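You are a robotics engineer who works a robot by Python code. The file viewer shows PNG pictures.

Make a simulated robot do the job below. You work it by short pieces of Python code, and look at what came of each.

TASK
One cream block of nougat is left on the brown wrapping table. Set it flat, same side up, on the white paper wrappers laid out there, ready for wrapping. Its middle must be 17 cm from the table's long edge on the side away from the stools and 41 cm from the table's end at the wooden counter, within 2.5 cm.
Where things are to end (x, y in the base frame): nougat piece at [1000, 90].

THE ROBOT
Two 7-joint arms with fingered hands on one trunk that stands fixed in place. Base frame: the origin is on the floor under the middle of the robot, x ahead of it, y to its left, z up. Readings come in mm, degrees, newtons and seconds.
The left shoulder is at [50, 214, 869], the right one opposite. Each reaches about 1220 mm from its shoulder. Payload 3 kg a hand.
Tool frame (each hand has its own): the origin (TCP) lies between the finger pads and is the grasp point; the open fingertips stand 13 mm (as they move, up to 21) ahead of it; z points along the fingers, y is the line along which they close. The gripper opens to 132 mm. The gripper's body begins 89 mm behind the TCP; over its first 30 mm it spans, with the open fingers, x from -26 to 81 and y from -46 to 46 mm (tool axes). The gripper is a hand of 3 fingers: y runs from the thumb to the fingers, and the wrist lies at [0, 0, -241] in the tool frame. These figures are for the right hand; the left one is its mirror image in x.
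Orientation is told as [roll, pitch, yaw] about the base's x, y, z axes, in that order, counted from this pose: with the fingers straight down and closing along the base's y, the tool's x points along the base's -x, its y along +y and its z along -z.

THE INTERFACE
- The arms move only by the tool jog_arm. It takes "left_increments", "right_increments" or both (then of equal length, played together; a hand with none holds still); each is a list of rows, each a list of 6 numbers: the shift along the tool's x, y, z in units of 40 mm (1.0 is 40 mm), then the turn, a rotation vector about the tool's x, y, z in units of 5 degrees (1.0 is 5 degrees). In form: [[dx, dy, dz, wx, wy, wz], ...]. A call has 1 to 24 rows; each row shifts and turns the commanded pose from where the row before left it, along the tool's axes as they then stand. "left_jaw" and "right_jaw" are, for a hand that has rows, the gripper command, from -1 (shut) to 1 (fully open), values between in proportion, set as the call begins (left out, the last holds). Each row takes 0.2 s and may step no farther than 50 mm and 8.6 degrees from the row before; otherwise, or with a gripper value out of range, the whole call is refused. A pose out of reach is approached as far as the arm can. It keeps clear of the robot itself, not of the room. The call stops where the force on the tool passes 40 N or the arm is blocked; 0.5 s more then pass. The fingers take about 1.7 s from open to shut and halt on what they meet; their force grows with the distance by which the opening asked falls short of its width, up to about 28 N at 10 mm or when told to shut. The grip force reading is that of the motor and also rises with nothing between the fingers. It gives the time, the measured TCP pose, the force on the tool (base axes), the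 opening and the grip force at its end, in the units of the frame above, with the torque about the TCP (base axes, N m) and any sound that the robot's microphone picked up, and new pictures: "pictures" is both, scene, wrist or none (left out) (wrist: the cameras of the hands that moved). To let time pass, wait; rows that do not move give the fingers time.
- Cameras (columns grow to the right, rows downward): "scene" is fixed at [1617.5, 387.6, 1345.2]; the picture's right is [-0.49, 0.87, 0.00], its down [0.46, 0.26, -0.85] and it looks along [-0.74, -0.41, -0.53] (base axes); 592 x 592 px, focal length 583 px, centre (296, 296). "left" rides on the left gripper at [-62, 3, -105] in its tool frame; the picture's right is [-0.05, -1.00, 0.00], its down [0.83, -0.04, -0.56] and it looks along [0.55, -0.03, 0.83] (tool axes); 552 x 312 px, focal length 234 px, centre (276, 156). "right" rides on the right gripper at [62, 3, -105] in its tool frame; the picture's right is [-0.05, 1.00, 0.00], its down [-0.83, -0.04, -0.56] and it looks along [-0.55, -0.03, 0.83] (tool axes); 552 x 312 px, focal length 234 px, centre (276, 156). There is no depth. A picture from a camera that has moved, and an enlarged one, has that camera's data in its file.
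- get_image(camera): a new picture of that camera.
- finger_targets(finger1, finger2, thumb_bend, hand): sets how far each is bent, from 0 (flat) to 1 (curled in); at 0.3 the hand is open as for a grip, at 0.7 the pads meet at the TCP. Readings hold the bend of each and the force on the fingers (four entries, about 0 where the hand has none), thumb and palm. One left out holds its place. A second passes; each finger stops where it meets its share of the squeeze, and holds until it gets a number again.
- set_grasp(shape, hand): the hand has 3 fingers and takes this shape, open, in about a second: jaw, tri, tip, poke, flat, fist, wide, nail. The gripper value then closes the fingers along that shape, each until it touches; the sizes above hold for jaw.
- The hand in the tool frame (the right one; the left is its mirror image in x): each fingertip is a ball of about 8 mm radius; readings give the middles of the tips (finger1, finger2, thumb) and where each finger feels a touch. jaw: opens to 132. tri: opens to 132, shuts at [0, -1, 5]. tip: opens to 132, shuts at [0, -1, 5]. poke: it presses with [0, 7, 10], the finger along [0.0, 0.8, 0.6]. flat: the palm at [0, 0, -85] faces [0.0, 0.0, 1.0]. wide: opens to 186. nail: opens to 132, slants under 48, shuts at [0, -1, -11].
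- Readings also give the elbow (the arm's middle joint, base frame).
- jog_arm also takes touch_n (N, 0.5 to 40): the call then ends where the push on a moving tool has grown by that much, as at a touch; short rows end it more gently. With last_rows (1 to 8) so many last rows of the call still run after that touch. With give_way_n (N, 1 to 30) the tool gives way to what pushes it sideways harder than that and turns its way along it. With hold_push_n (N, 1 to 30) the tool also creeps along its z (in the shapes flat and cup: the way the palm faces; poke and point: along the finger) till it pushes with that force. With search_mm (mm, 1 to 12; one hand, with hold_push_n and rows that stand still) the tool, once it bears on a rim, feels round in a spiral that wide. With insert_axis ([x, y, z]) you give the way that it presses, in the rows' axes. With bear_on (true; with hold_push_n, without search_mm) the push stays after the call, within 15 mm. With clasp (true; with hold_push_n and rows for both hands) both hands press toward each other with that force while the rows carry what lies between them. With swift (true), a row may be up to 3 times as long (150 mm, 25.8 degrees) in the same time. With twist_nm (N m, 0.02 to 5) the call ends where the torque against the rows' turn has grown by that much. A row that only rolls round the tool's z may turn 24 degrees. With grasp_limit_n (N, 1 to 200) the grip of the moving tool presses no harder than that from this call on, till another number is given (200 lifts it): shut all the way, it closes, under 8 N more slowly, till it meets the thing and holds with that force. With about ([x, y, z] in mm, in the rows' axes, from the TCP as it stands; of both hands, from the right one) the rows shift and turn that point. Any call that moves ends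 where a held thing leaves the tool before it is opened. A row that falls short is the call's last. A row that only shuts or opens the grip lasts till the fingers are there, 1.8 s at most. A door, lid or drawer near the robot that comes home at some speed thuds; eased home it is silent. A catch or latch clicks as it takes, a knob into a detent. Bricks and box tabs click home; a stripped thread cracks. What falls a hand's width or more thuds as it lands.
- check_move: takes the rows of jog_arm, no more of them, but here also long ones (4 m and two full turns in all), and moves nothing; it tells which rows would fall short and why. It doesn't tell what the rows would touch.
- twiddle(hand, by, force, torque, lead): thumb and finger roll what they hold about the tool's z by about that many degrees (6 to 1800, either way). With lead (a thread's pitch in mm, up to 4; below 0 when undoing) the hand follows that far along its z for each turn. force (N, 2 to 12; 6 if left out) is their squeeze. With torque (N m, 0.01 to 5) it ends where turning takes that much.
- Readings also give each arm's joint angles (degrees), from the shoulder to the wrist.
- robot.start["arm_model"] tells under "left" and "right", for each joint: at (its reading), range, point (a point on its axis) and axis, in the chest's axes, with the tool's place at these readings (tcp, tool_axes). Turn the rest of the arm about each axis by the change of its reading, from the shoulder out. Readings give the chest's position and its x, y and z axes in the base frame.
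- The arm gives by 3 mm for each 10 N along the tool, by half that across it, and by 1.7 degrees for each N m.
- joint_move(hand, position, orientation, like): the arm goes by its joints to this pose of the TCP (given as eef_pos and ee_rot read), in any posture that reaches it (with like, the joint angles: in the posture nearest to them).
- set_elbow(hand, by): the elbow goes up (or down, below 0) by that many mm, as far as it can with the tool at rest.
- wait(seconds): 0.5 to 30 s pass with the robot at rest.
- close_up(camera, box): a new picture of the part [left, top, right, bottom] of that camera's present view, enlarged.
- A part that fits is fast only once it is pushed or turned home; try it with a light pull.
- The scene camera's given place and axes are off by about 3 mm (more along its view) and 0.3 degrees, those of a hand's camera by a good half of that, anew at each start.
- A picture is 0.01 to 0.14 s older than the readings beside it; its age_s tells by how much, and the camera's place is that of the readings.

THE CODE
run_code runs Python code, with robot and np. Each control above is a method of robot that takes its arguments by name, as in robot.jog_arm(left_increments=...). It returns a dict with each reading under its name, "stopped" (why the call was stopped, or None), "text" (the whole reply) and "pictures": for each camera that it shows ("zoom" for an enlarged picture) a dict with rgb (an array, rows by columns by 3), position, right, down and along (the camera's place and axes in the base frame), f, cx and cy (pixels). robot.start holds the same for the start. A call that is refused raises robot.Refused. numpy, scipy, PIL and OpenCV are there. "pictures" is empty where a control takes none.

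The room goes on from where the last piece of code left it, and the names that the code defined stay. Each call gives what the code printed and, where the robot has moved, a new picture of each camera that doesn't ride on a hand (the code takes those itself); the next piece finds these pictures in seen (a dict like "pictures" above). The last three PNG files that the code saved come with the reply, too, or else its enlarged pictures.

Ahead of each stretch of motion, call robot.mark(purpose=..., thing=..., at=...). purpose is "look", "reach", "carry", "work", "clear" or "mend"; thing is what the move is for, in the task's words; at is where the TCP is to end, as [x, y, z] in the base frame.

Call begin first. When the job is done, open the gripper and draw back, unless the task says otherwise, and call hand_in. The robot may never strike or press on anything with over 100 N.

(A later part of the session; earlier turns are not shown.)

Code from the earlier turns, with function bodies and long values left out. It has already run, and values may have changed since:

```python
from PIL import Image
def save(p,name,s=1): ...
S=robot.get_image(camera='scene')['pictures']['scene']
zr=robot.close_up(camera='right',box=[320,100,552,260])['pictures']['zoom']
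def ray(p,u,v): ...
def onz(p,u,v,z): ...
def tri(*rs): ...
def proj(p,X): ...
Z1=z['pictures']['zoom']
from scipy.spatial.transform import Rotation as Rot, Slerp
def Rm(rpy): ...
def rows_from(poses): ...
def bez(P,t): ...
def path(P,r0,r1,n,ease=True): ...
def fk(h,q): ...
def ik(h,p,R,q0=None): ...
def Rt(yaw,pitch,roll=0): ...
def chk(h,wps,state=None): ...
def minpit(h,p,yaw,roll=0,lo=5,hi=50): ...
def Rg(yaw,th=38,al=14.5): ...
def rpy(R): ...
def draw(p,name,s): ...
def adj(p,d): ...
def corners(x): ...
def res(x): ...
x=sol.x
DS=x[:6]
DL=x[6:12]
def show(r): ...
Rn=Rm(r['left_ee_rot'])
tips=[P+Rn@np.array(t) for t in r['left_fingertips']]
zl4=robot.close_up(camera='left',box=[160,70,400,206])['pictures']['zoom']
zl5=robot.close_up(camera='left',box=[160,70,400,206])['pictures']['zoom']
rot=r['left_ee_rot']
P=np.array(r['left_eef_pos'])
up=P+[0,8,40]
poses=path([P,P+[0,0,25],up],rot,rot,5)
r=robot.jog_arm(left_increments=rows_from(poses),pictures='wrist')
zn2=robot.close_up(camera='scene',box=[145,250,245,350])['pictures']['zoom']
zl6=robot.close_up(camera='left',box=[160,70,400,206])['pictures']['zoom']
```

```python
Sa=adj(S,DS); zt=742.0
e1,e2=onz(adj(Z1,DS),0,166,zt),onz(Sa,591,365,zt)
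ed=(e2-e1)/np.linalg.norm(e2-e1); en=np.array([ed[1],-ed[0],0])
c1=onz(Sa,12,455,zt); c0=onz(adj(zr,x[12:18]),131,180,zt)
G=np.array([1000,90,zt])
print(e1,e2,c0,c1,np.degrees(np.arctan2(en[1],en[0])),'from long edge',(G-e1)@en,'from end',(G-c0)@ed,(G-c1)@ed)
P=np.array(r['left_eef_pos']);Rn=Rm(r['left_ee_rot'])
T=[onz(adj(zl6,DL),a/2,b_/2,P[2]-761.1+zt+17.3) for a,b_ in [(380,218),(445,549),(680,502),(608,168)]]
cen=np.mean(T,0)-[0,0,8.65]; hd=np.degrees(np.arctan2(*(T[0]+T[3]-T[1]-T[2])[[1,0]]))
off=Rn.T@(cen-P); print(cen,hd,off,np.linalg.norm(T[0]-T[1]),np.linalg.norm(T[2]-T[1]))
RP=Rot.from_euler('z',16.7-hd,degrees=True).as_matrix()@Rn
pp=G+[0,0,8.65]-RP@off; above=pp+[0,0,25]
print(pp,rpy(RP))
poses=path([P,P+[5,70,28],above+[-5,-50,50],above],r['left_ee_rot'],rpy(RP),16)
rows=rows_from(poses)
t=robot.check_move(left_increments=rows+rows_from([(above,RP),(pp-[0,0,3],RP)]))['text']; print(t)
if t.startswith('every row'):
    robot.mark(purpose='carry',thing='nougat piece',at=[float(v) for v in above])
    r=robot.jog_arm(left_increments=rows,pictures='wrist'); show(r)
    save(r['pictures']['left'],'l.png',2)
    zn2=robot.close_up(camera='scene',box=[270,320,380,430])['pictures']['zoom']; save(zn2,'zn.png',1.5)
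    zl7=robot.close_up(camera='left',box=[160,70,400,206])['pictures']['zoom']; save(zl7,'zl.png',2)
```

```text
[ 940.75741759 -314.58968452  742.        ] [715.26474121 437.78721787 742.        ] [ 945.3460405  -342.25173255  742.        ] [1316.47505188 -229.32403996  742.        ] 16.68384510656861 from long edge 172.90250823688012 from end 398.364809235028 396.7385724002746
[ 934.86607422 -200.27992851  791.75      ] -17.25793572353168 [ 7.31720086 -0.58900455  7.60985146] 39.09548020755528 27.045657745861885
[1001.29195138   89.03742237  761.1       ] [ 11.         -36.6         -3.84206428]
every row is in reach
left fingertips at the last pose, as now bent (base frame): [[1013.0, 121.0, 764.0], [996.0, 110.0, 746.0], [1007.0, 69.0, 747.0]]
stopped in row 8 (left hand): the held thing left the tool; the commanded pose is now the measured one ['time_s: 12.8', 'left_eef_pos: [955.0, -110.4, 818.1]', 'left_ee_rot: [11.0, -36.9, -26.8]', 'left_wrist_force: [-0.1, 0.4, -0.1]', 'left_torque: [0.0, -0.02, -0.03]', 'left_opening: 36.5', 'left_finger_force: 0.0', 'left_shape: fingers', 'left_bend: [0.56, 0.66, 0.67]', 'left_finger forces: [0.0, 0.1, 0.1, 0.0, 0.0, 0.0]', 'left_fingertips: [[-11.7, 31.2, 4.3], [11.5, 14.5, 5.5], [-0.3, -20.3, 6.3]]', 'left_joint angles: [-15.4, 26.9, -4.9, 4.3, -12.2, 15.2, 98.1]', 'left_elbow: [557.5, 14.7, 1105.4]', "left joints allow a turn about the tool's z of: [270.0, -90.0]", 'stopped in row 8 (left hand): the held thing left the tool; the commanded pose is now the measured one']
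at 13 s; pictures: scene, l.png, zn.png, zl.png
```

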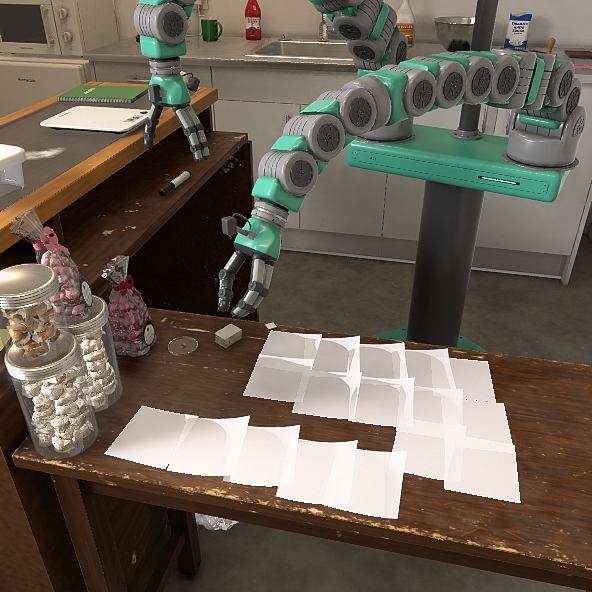

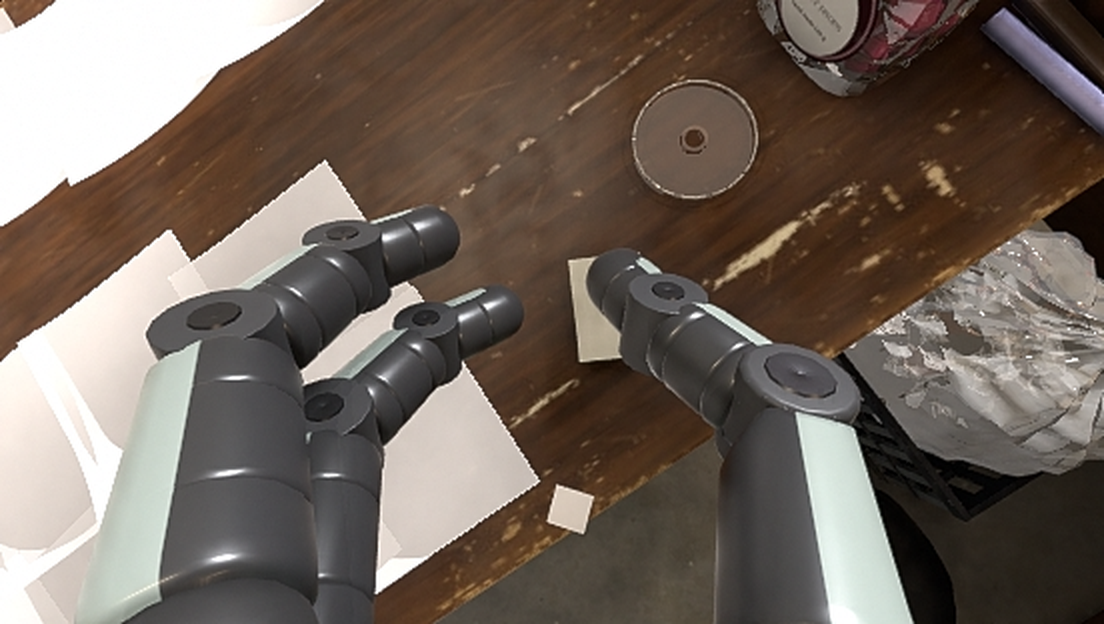

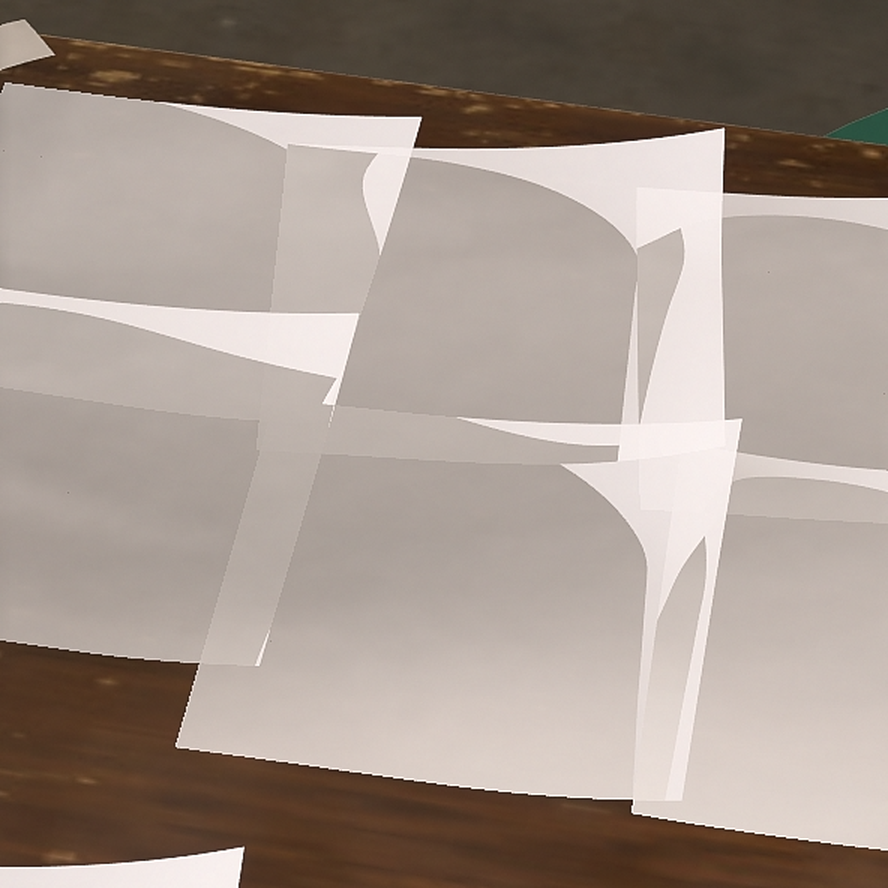

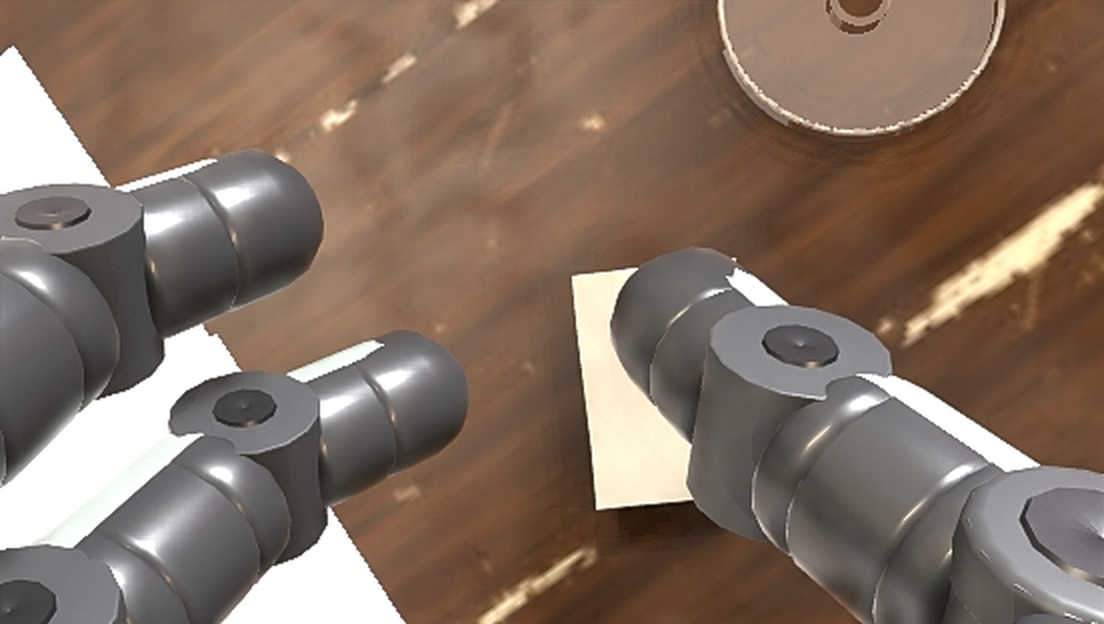

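```python
print(r['text'])
zn3=robot.close_up(camera='scene',box=[180,285,278,383])['pictures']['zoom']; save(zn3,'zn.png',1.5)
a=Image.fromarray(Z1['rgb']).crop((170,140,370,320)).resize((700,630),Image.LANCZOS)
b_=Image.fromarray(zn3['rgb']).crop((195,210,395,390)).resize((700,630),Image.LANCZOS)
im=Image.new('RGB',(1400,630)); im.paste(a,(0,0)); im.paste(b_,(700,0)); im.save('cmp.png')
```

```text
time_s: 12.8
left_eef_pos: [955.0, -110.4, 818.1]
left_ee_rot: [11.0, -36.9, -26.8]
left_wrist_force: [-0.1, 0.4, -0.1]
left_torque: [0.0, -0.02, -0.03]
left_opening: 36.5
left_finger_force: 0.0
left_shape: fingers
left_bend: [0.56, 0.66, 0.67]
left_finger forces: [0.0, 0.1, 0.1, 0.0, 0.0, 0.0]
left_fingertips: [[-11.7, 31.2, 4.3], [11.5, 14.5, 5.5], [-0.3, -20.3, 6.3]]
left_joint angles: [-15.4, 26.9, -4.9, 4.3, -12.2, 15.2, 98.1]
left_elbow: [557.5, 14.7, 1105.4]
right_eef_pos: [695.4, -425.2, 965.0]
right_ee_rot: [0.0, 0.0, -3.5]
right_wrist_force: [0.2, -0.3, 0.2]
right_torque: [-0.01, -0.02, -0.02]
right_opening: 131.8
right_finger_force: 0.0
right_shape: jaw
right_bend: [0.3, 0.3, 0.3]
right_finger forces: [0.0, 0.0, 0.0, 0.0, 0.0, 0.0]
right_fingertips: [[11.9, 73.9, 4.8], [-11.5, 73.3, 5.2], [0.0, -74.9, 4.1]]
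right_joint angles: [2.5, 15.6, 10.7, 10.7, -14.5, 29.5, -104.6]
right_elbow: [463.6, -349.6, 1315.7]
left joints allow a turn about the tool's z of: [270.0, -90.0]
chest position: [0.3, -0.2, 954.1]
chest axes: [[1.0, 0.0, 0.0], [0.0, 1.0, 0.0], [0.0, 0.0, 1.0]]
stopped in row 8 (left hand): the held thing left the tool; the commanded pose is now the measured one
at 13 s; pictures: zn.png, cmp.png
```

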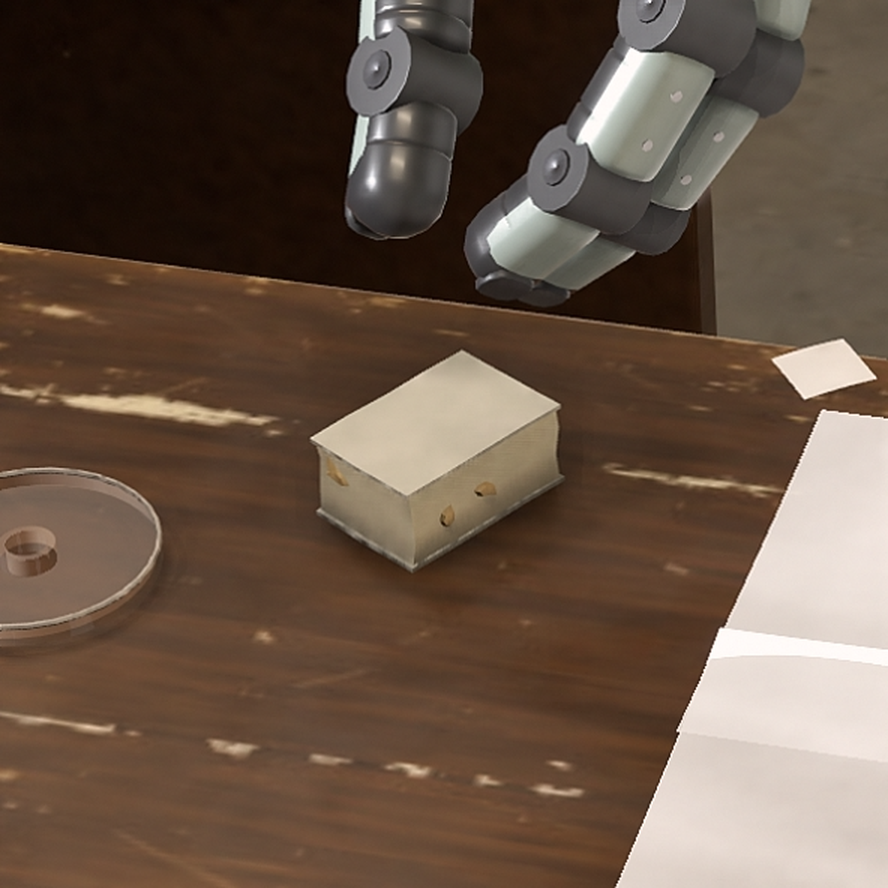

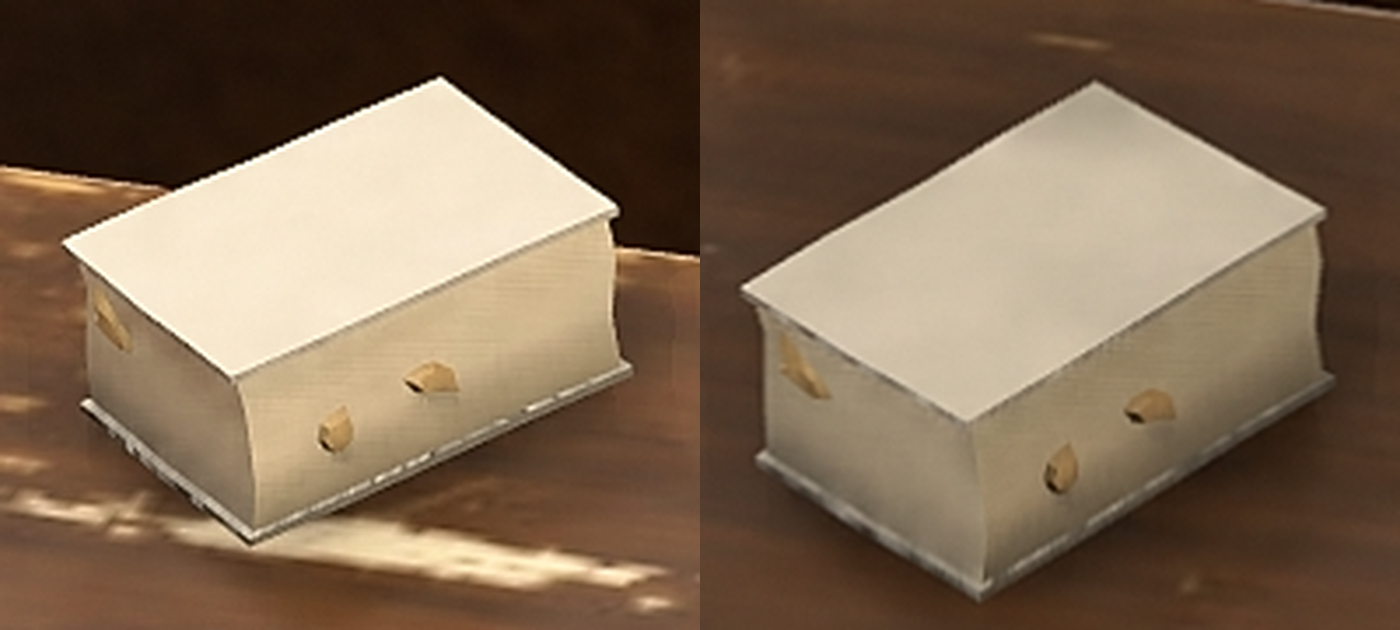

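```python
za=adj(zn3,DS)
Ts=[onz(za,a/1.5,b_/1.5,741.3+17.3) for a,b_ in [(408,495),(561,405),(463,350),(310,439)]]
cs=np.mean(Ts,0); hs=np.degrees(np.arctan2(*(Ts[0]+Ts[3]-Ts[1]-Ts[2])[[1,0]]))
Tl=[onz(adj(zl7,DL),a/2,b_/2,zt+17.3) for a,b_ in [(571,275),(597,509)]]
hl=np.degrees(np.arctan2(*(Tl[0]-Tl[1])[[1,0]])); v=np.array([-np.sin(np.radians(hl)),np.cos(np.radians(hl)),0])
cl=(Tl[0]+Tl[1])/2-v*13.8
print(cs,hs,cl,hl,np.linalg.norm(Tl[0]-Tl[1]))
Rheld=Rn.copy(); hd0=hd
c2=(cs+cl)/2; c2[2]=zt+8.65; h2=(hs+hl)/2
RG2=Rot.from_euler('z',h2-hd0,degrees=True).as_matrix()@Rheld
pg2=c2-RG2@off+[0,0,0.8]
P=np.array(r['left_eef_pos'])
poses=path([P,[pg2[0],pg2[1],P[2]-8],pg2+[0,0,35],pg2],r['left_ee_rot'],rpy(RG2),14,ease=False)
rows=rows_from(poses)
print(pg2,rpy(RG2)); t=robot.check_move(left_increments=rows)['text']; print(t)
if t.startswith('every row') and np.linalg.norm((cs-cl)[:2])<4:
    robot.mark(purpose='mend',thing='nougat piece',at=[float(v) for v in pg2])
    r=robot.jog_arm(left_increments=rows,left_jaw=-0.30,touch_n=4,grasp_limit_n=20,pictures='wrist'); show(r)
    zn2=robot.close_up(camera='scene',box=[180,275,278,373])['pictures']['zoom']; save(zn2,'zn.png',1.5)
    zl8=robot.close_up(camera='left',box=[160,70,400,206])['pictures']['zoom']; save(zl8,'zl.png',2)
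```

```text
[ 949.99932732 -125.75766028  758.6       ] -12.280009579726254 [ 950.904731   -125.00604425  759.3       ] -11.767366636414685 39.68634704185022
[ 951.12240133 -126.84687623  761.9       ] [ 11.         -36.6        -32.56575238]
every row is in reach
left fingertips at the last pose, as now bent (base frame): [[975.0, -104.0, 771.0], [952.0, -109.0, 753.0], [946.0, -144.0, 755.0]]
None ['time_s: 16.1', 'left_eef_pos: [950.2, -124.2, 763.5]', 'left_ee_rot: [10.8, -36.7, -32.5]', 'left_wrist_force: [-1.1, 0.7, -0.1]', 'left_torque: [-0.04, -0.02, -0.02]', 'left_opening: 45.2', 'left_finger_force: 0.1', 'left_shape: jaw', 'left_bend: [0.56, 0.56, 0.56]', 'left_finger forces: [0.0, 0.0, 0.0, 0.0, 0.1, 0.1]', 'left_fingertips: [[-11.5, 31.4, 6.3], [12.3, 31.3, 5.1], [0.2, -32.2, 4.3]]', 'left_joint angles: [-13.5, 28.4, -6.0, 4.3, -9.0, 13.5, 91.9]', 'left_elbow: [564.8, 17.9, 1065.9]', "left joints allow a turn about the tool's z of: [260.0, -90.0]"]
at 16 s; pictures: scene, zn.png, zl.png
```

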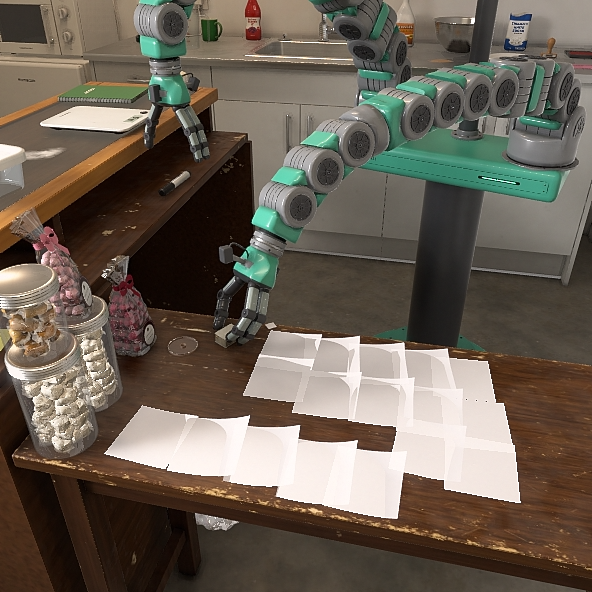

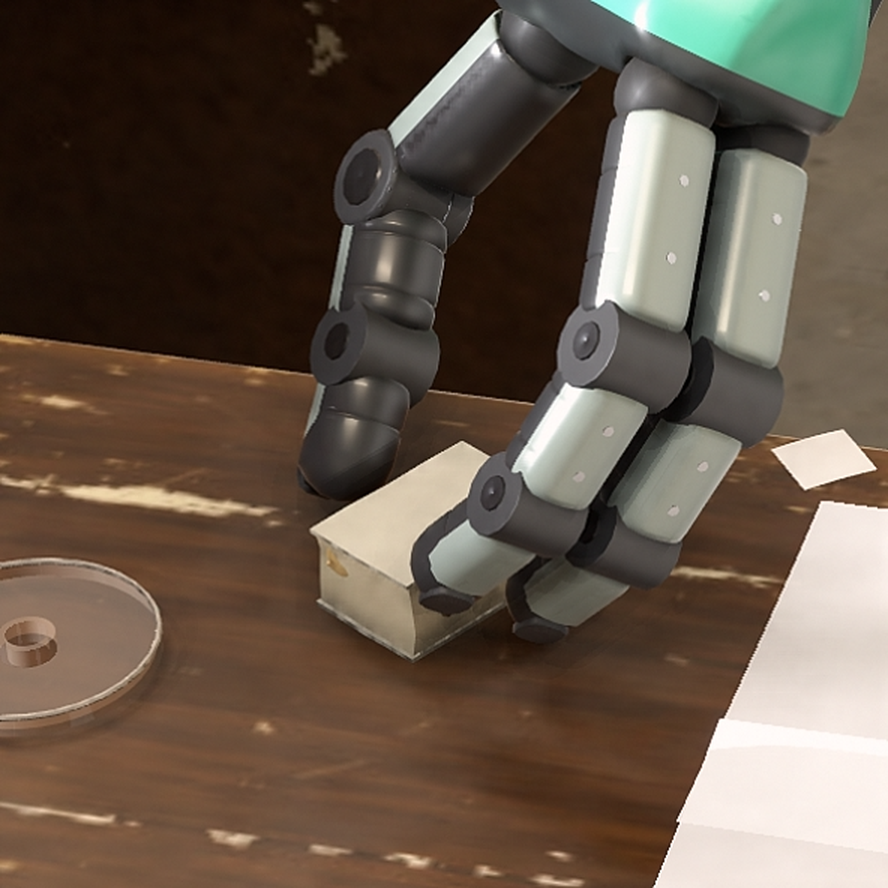

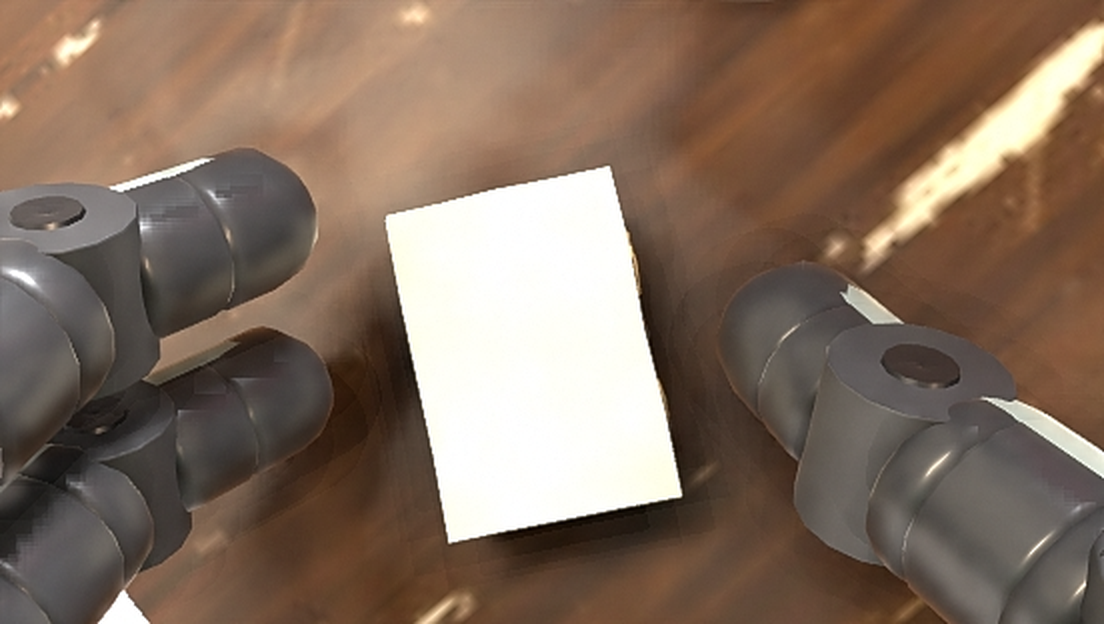

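```python
robot.mark(purpose='mend',thing='nougat piece',at=[float(v) for v in r['left_eef_pos']])
r=robot.finger_targets(finger2=0.76,thumb_bend=0.76,hand='left'); show(r)
r=robot.wait(seconds=0.6); show(r)
zn2=robot.close_up(camera='scene',box=[180,275,278,373])['pictures']['zoom']; save(zn2,'zn.png',1.5)
zl9=robot.close_up(camera='left',box=[160,70,400,206])['pictures']['zoom']; save(zl9,'zl.png',2)
```

```text
None ['time_s: 17.2', 'left_eef_pos: [950.3, -124.2, 763.8]', 'left_ee_rot: [10.8, -36.7, -32.5]', 'left_wrist_force: [0.1, 0.3, -0.4]', 'left_mean force: [0.18, 0.0, 0.02]', 'left_torque: [0.01, -0.01, 0.0]', 'left_opening: 32.3', 'left_finger_force: 11.2', 'left_shape: fingers', 'left_bend: [0.56, 0.61, 0.66]', 'left_finger forces: [0.0, 11.2, 0.0, 0.0, 11.2, 0.1]', 'left_fingertips: [[-11.5, 31.4, 6.3], [11.9, 23.7, 5.1], [-0.2, -14.3, 4.0]]', 'left_touch: [-, [10.2, 19.1, 5.2], [2.6, -8.3, 4.4]]', 'left_joint angles: [-13.5, 28.4, -6.0, 4.3, -9.0, 13.5, 91.9]', 'left_elbow: [564.8, 17.9, 1065.9]']
None ['time_s: 17.8', 'left_eef_pos: [950.2, -124.2, 763.7]', 'left_ee_rot: [10.8, -36.7, -32.5]', 'left_wrist_force: [0.2, -1.0, -0.5]', 'left_mean force: [0.02, 0.04, -0.1]', 'left_torque: [-0.02, 0.01, 0.03]', 'left_opening: 32.4', 'left_finger_force: 11.8', 'left_shape: fingers', 'left_bend: [0.56, 0.61, 0.66]', 'left_finger forces: [0.0, 11.7, 0.0, 0.0, 11.7, 0.0]', 'left_fingertips: [[-11.5, 31.4, 6.3], [11.8, 23.0, 5.2], [-0.2, -14.8, 3.8]]', 'left_touch: [-, [9.8, 18.2, 5.0], [2.7, -9.2, 3.5]]', 'left_joint angles: [-13.5, 28.4, -6.0, 4.3, -9.0, 13.5, 91.9]', 'left_elbow: [564.8, 17.9, 1065.9]']
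at 18 s; pictures: scene, zn.png, zl.png
```

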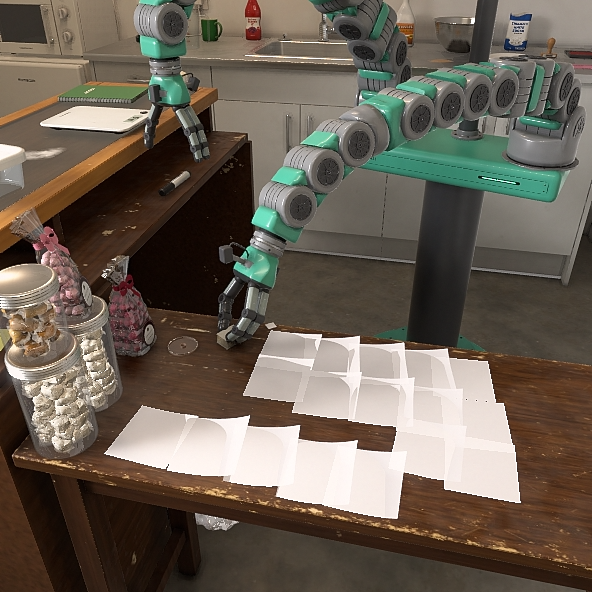

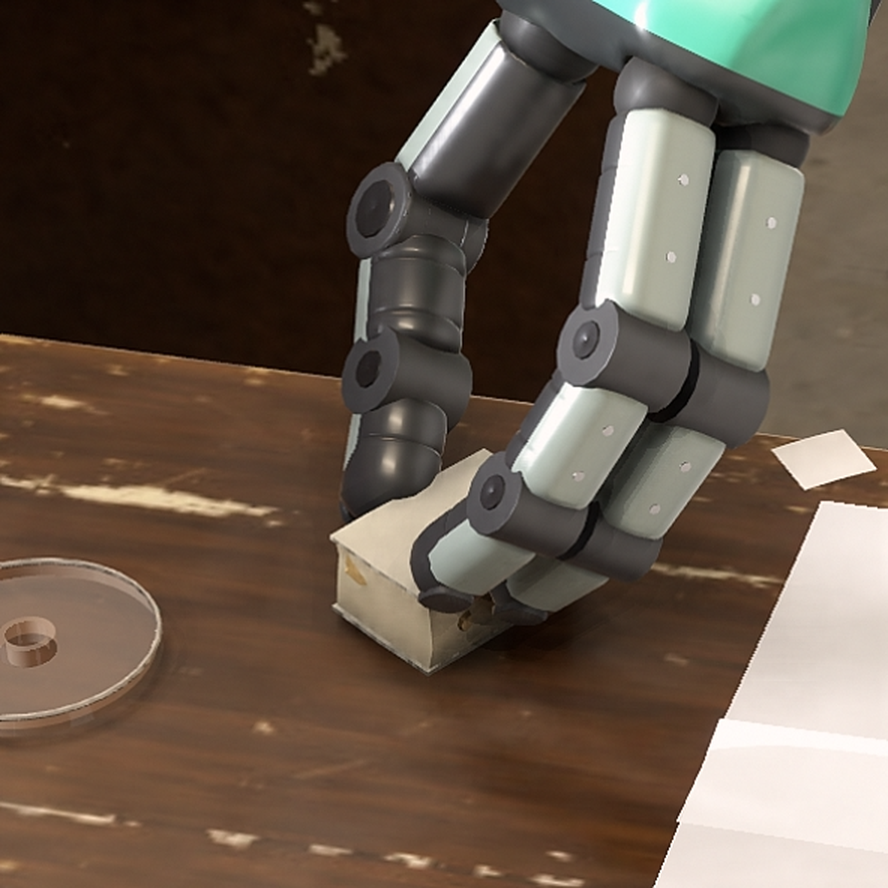

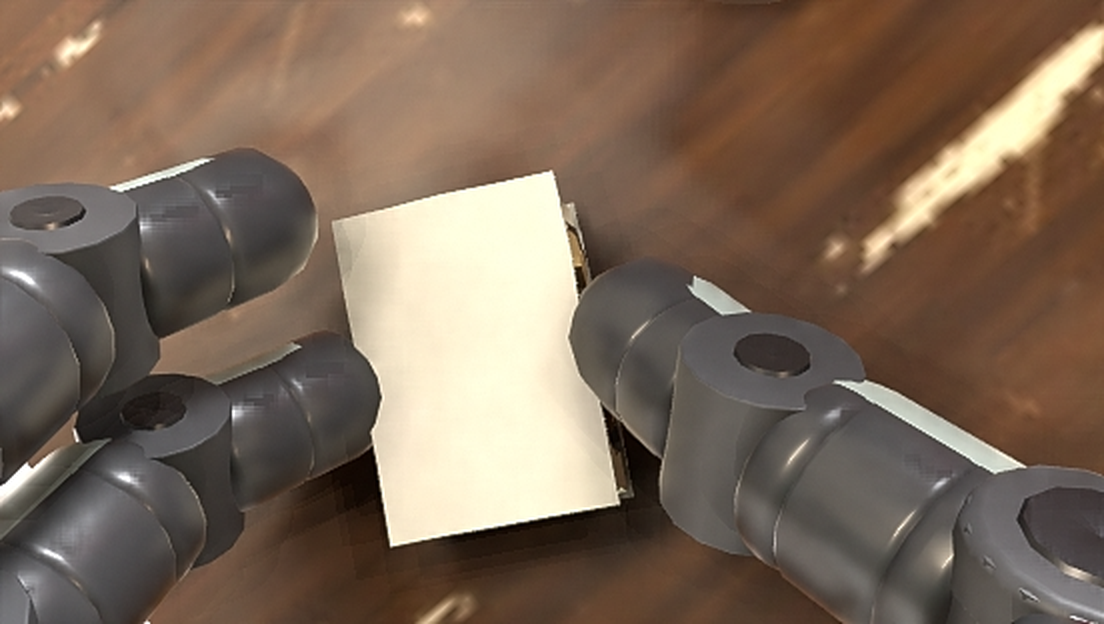

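```python
zs9=adj(zn2,DS); zl9a=adj(zl9,DL)
def T2(a,b_): 
    x_,e=tri(ray(zl9a,a[0]/2,a[1]/2),ray(zs9,b_[0]/1.5,b_[1]/1.5)); return x_.round(1),round(e[0],1)
print('top far -y',T2((553,171),(331,538)))
print('top near -y',T2((619,505),(484,450)))
print('bottom far -y',T2((575,203),(333,607)))
print('thumb ball',T2((648,338),(390,478)))
print('finger ball',T2((320,392),(533,592)))
print('bottom far +y',onz(zs9,428/1.5,675/1.5,741.3))
save(zn2,'zn.png',1.5)
Image.fromarray(zn2['rgb']).crop((200,260,420,470)).resize((1100,1050),Image.BICUBIC).save('zn.png')
```

```text
top far -y (array([ 968.4, -136.6,  760.1]), 0.5)
top near -y (array([ 930. , -127.8,  760.5]), 0.4)
bottom far -y (array([ 968.1, -137.7,  743.3]), 0.5)
thumb ball (array([ 946.1, -138.6,  759.8]), 0.5)
finger ball (array([957. , -98.9, 753.7]), 0.1)
bottom far +y [ 975.01795644 -111.34905589  741.3       ]
at 18 s; pictures: zn.png
```

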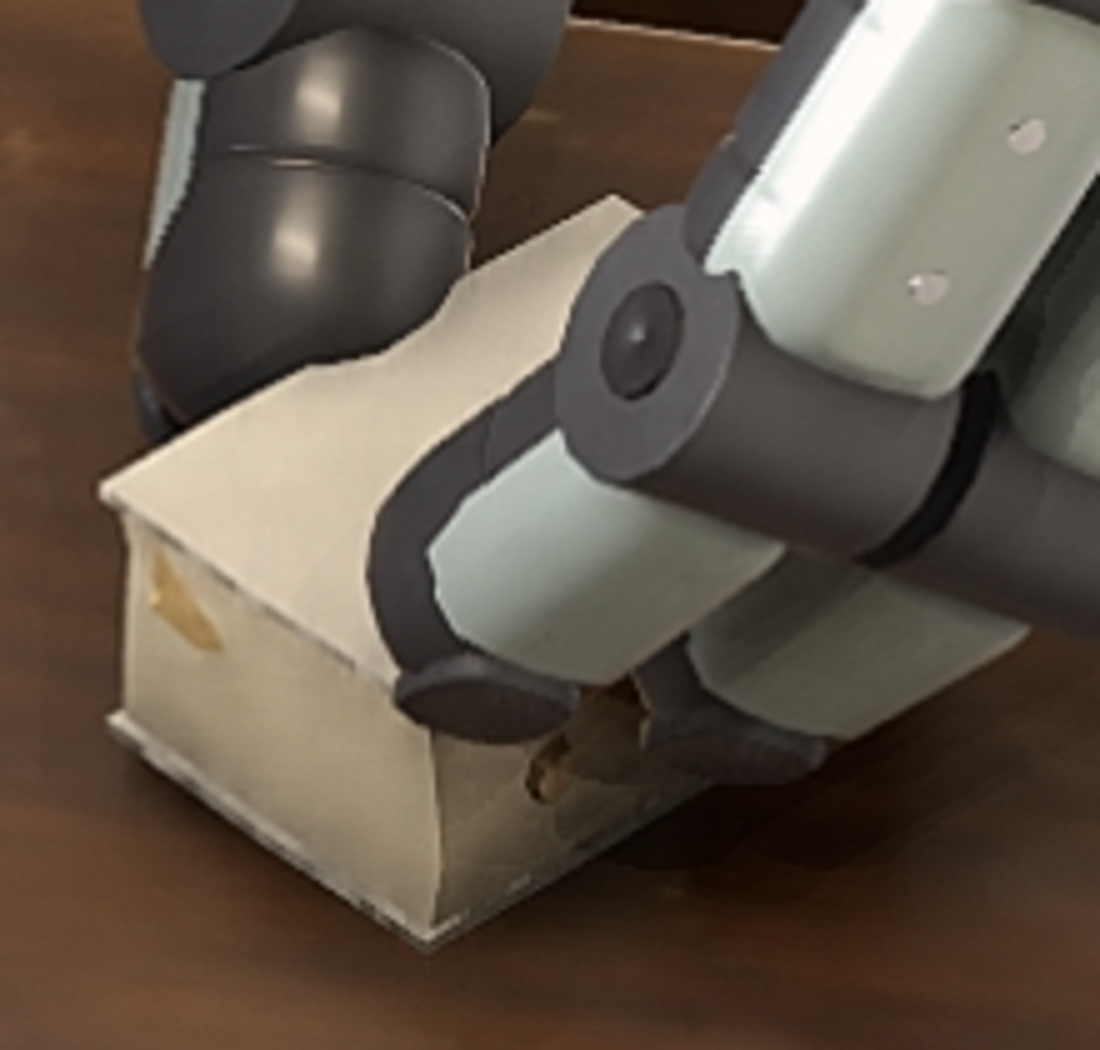

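```python
P=np.array(r['left_eef_pos']);Rn=Rm(r['left_ee_rot'])
vv=np.array([np.sin(np.radians(12)),np.cos(np.radians(12)),0])
tgt=P+4.5*vv+[0,0,-3.2]
rows=[[0.]*6]*2+rows_from([(P,Rn),(P+2.5*vv+[0,0,-0.8],Rn),(P+4*vv+[0,0,-2.2],Rn),(tgt,Rn)])
robot.mark(purpose='mend',thing='nougat piece',at=[float(v) for v in tgt])
r=robot.jog_arm(left_increments=rows,left_jaw=-0.42,grasp_limit_n=15); show(r)
zn2=robot.close_up(camera='scene',box=[180,275,278,373])['pictures']['zoom']; save(zn2,'zn.png',1.5)
zl9=robot.close_up(camera='left',box=[160,70,400,206])['pictures']['zoom']; save(zl9,'zl.png',2)
```

```text
None ['time_s: 19.9', 'left_eef_pos: [951.4, -121.9, 760.2]', 'left_ee_rot: [10.8, -36.7, -32.5]', 'left_wrist_force: [-0.6, 0.0, 1.0]', 'left_torque: [0.06, 0.04, -0.01]', 'left_opening: 37.0', 'left_finger_force: 0.1', 'left_shape: jaw', 'left_bend: [0.58, 0.58, 0.59]', 'left_finger forces: [0.0, 0.1, 0.0, 0.1, 0.0, 0.1]', 'left_fingertips: [[-12.0, 27.3, 5.9], [11.8, 27.2, 5.0], [0.4, -29.0, 4.9]]', 'left_joint angles: [-13.3, 28.4, -6.0, 4.5, -8.9, 13.3, 91.6]', 'left_elbow: [565.1, 22.1, 1064.7]', "left joints allow a turn about the tool's z of: [260.0, -90.0]"]
at 20 s; pictures: scene, zn.png, zl.png
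```

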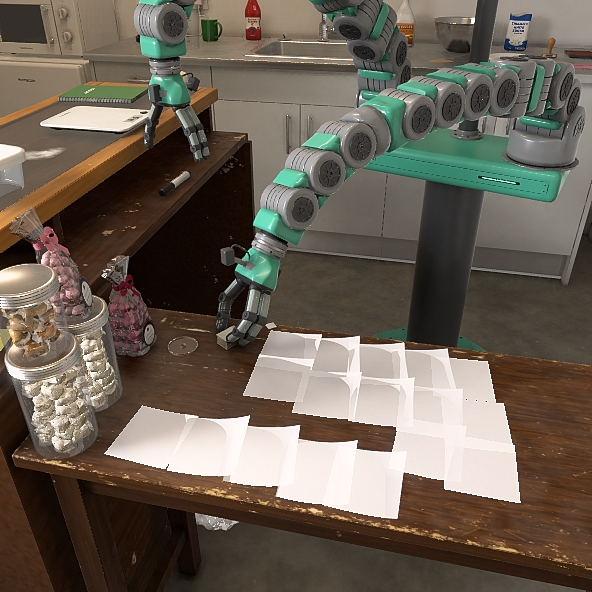

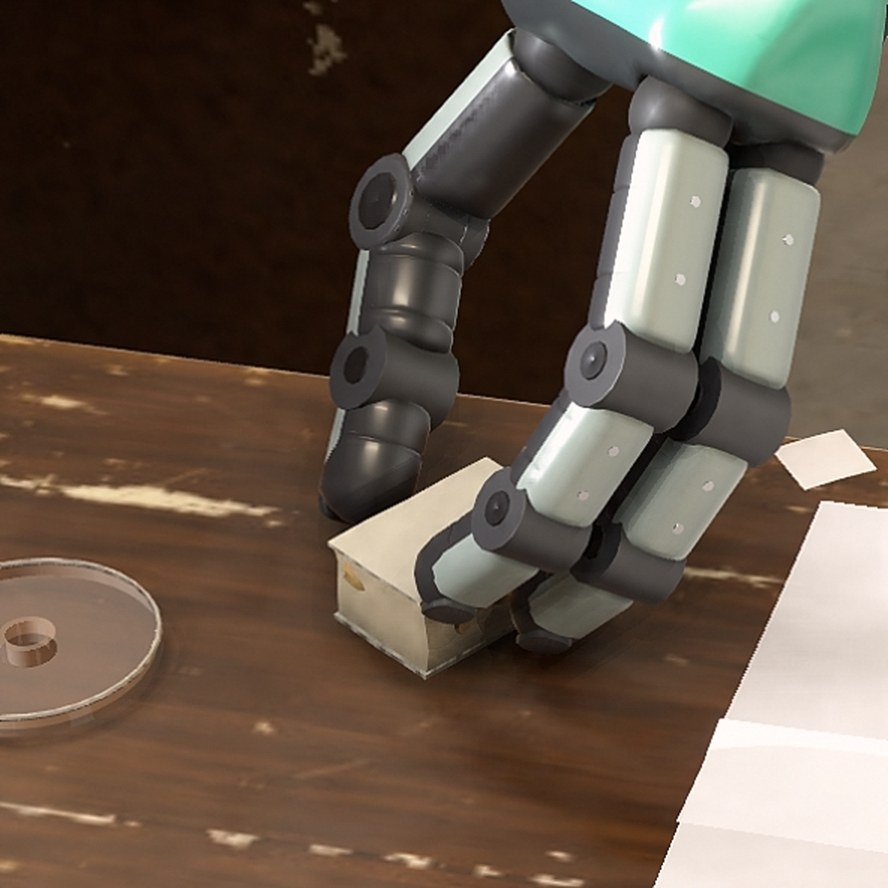

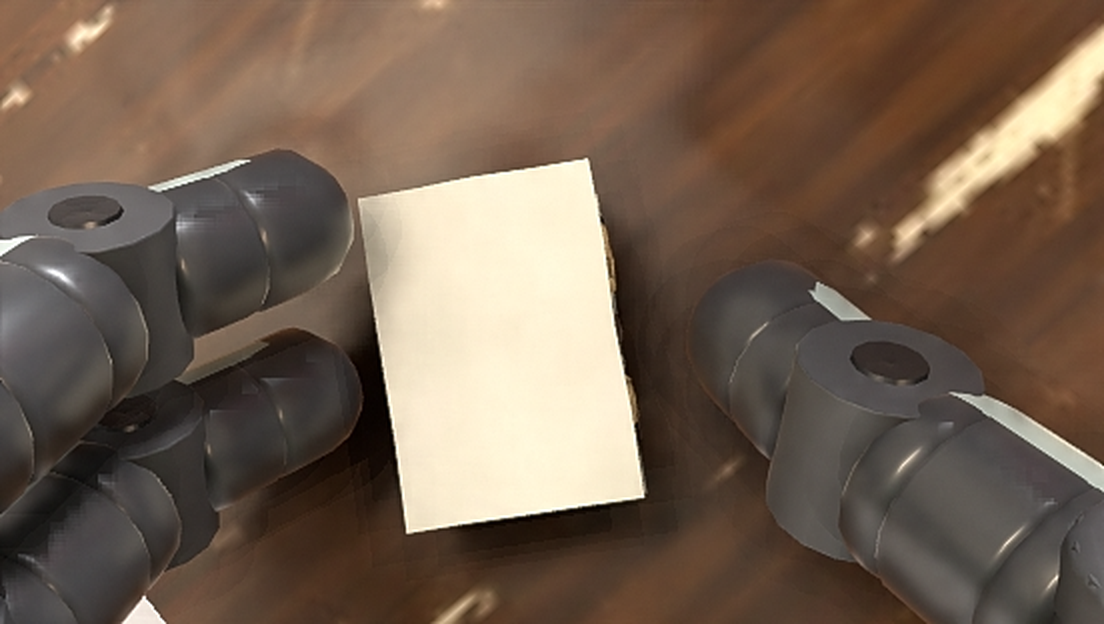

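```python
r=robot.finger_targets(finger2=0.76,thumb_bend=0.74,hand='left'); show(r)
P=np.array(r['left_eef_pos']);Rn=Rm(r['left_ee_rot'])
print([ (P+Rn@np.array(t)).round(1) for t in r['left_fingertips']], r.get('left_touch'))
zn2=robot.close_up(camera='scene',box=[180,275,278,373])['pictures']['zoom']
Image.fromarray(zn2['rgb']).crop((200,260,420,470)).resize((1100,1050),Image.BICUBIC).save('zn.png')
zl9=robot.close_up(camera='left',box=[160,70,400,206])['pictures']['zoom']; save(zl9,'zl.png',2)
```

```text
None ['time_s: 21.0', 'left_eef_pos: [951.5, -121.8, 760.0]', 'left_ee_rot: [10.8, -36.7, -32.5]', 'left_wrist_force: [0.0, 0.3, 0.2]', 'left_mean force: [0.27, 0.01, -0.17]', 'left_torque: [-0.02, -0.02, 0.02]', 'left_opening: 31.4', 'left_finger_force: 7.9', 'left_shape: fingers', 'left_bend: [0.58, 0.62, 0.66]', 'left_finger forces: [0.0, 7.4, 0.1, 0.0, 7.3, 0.0]', 'left_fingertips: [[-12.0, 27.3, 5.9], [12.1, 20.6, 4.3], [-0.5, -18.0, 4.7]]', 'left_touch: [-, [10.1, 16.2, 5.1], [1.2, -10.2, 4.8]]', 'left_joint angles: [-13.3, 28.4, -6.0, 4.4, -8.9, 13.3, 91.6]', 'left_elbow: [566.3, 18.6, 1061.7]']
[array([ 975. , -103.6,  766.6]), array([954.8, -99. , 752.5]), array([ 946.8, -138.8,  753.9])] [None, [10.1, 16.2, 5.1], [1.2, -10.2, 4.8]]
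at 21 s; pictures: scene, zn.png, zl.png
```

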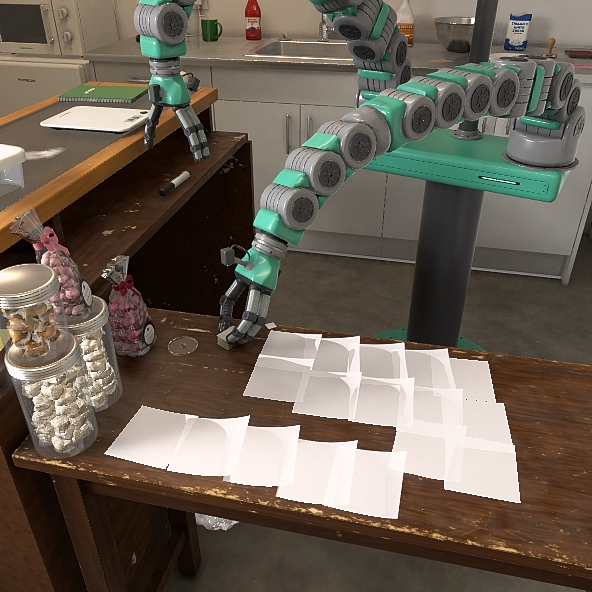

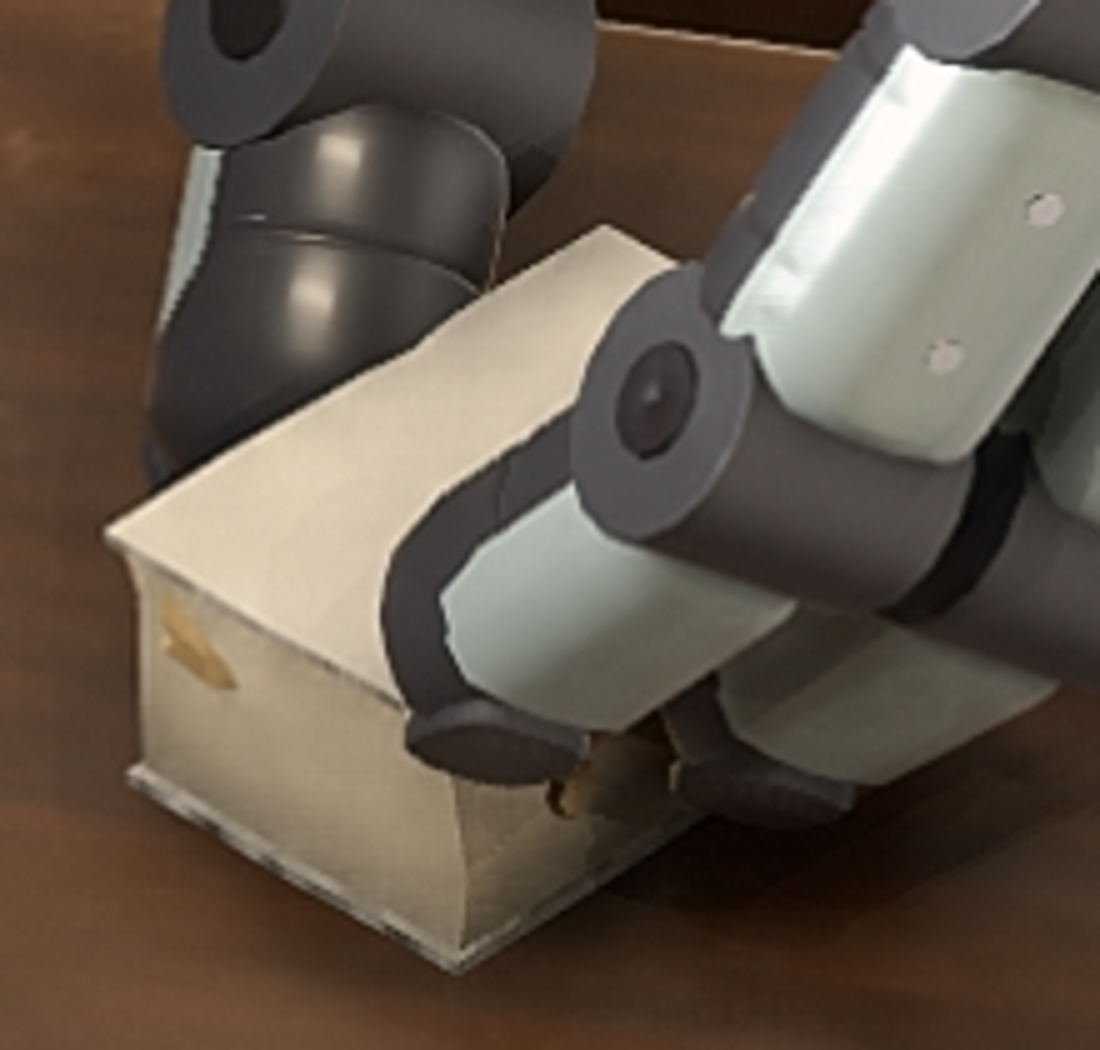

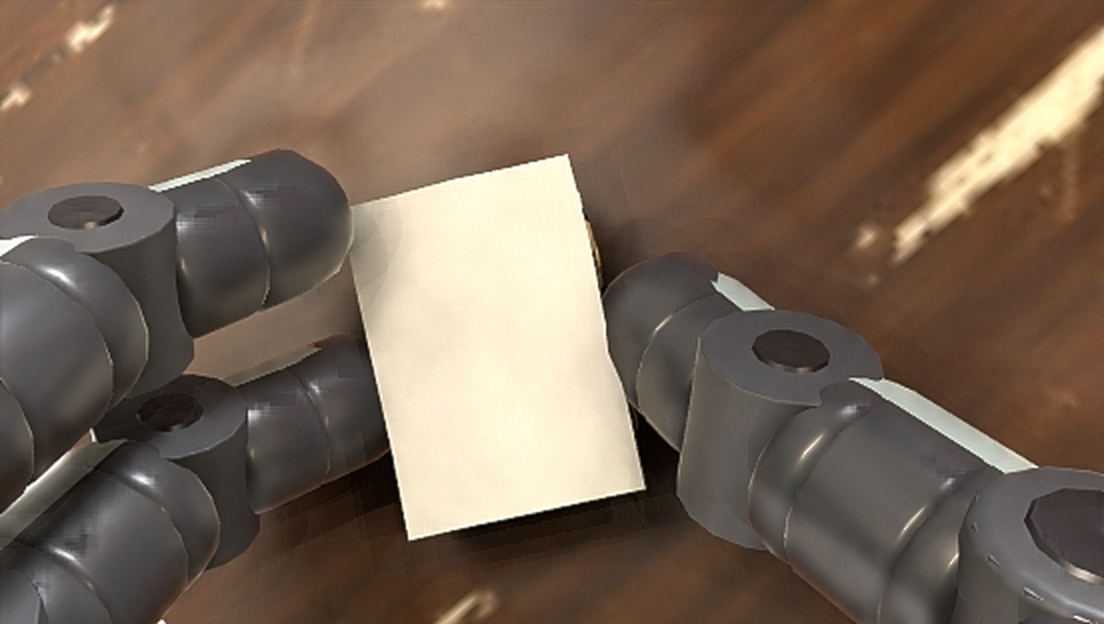

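```python
T=[onz(adj(zl9,DL),a/2,b_/2,zt+17.3) for a,b_ in [(344,207),(409,540),(646,489),(568,154)]]
cen=np.mean(T,0)-[0,0,8.65]; hd=np.degrees(np.arctan2(*(T[0]+T[3]-T[1]-T[2])[[1,0]]))
off=Rn.T@(cen-P); print(cen,hd,off,np.linalg.norm(T[0]-T[1]),np.linalg.norm(T[2]-T[1]))
RP=Rot.from_euler('z',16.7-hd,degrees=True).as_matrix()@Rn
G=np.array([999,92,zt])
pp=G+[0,0,8.65]-RP@off; above=pp+[0,0,16]
print(pp,rpy(RP))
poses=path([P,P+[0,0,50],P+[10,40,28],above+[-12,-60,14],above+[0,0,24],above],r['left_ee_rot'],rpy(RP),22)
print(np.round([q[0] for q in poses]))
rows=rows_from(poses)
t=robot.check_move(left_increments=rows+rows_from([(above,RP),(pp-[0,0,3],RP)]))['text']; print(t)
if t.startswith('every row'):
    robot.mark(purpose='carry',thing='nougat piece',at=[float(v) for v in above])
    r=robot.jog_arm(left_increments=rows,pictures='wrist'); show(r)
    save(r['pictures']['left'],'l.png',2)
    zn2=robot.close_up(camera='scene',box=[270,320,380,430])['pictures']['zoom']; save(zn2,'zn.png',1.5)
    zl10=robot.close_up(camera='left',box=[160,70,400,206])['pictures']['zoom']; save(zl10,'zl.png',2)
```

```text
[ 952.1817899  -118.43751121  750.65      ] -11.348561179100352 [6.57530061 1.87870105 7.24082679] 39.582586720064455 27.58378018474625
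[999.97939535  88.71184655 760.        ] [ 10.8        -36.7         -4.45143882]
[[ 952. -122.  760.]
 [ 952. -122.  764.]
 [ 952. -121.  770.]
 [ 952. -119.  777.]
 [ 954. -113.  784.]
 [ 956. -104.  788.]
 [ 959.  -92.  791.]
 [ 962.  -80.  792.]
 [ 965.  -67.  793.]
 [ 968.  -52.  793.]
 [ 972.  -38.  793.]
 [ 975.  -23.  793.]
 [ 979.   -8.  793.]
 [ 982.    7.  792.]
 [ 985.   21.  792.]
 [ 988.   34.  792.]
 [ 991.   47.  791.]
 [ 994.   59.  790.]
 [ 996.   69.  789.]
 [ 998.   77.  787.]
 [ 999.   84.  784.]
 [1000.   88.  780.]
 [1000.   89.  776.]]
every row is in reach
left fingertips at the last pose, as now bent (base frame): [[1013.0, 116.0, 764.0], [993.0, 111.0, 750.0], [1004.0, 72.0, 751.0]]
None ['time_s: 25.7', 'left_eef_pos: [1001.0, 87.3, 778.2]', 'left_ee_rot: [11.0, -36.8, -4.8]', 'left_wrist_force: [-0.1, 0.8, -0.7]', 'left_torque: [0.01, -0.03, 0.01]', 'left_opening: 31.6', 'left_finger_force: 8.6', 'left_shape: fingers', 'left_bend: [0.58, 0.63, 0.66]', 'left_finger forces: [0.0, 8.0, 0.0, 0.1, 7.9, 0.0]', 'left_fingertips: [[-12.0, 27.3, 5.9], [12.1, 20.6, 4.3], [-0.5, -18.0, 4.7]]', 'left_touch: [-, [10.2, 14.4, 3.7], [1.8, -12.2, 5.0]]', 'left_joint angles: [-17.9, 29.0, 3.6, 2.7, -19.9, 16.0, 108.2]', 'left_elbow: [590.3, 82.5, 1062.3]', "left joints allow a turn about the tool's z of: [280.0, -70.0]"]
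at 26 s; pictures: scene, l.png, zn.png, zl.png
```

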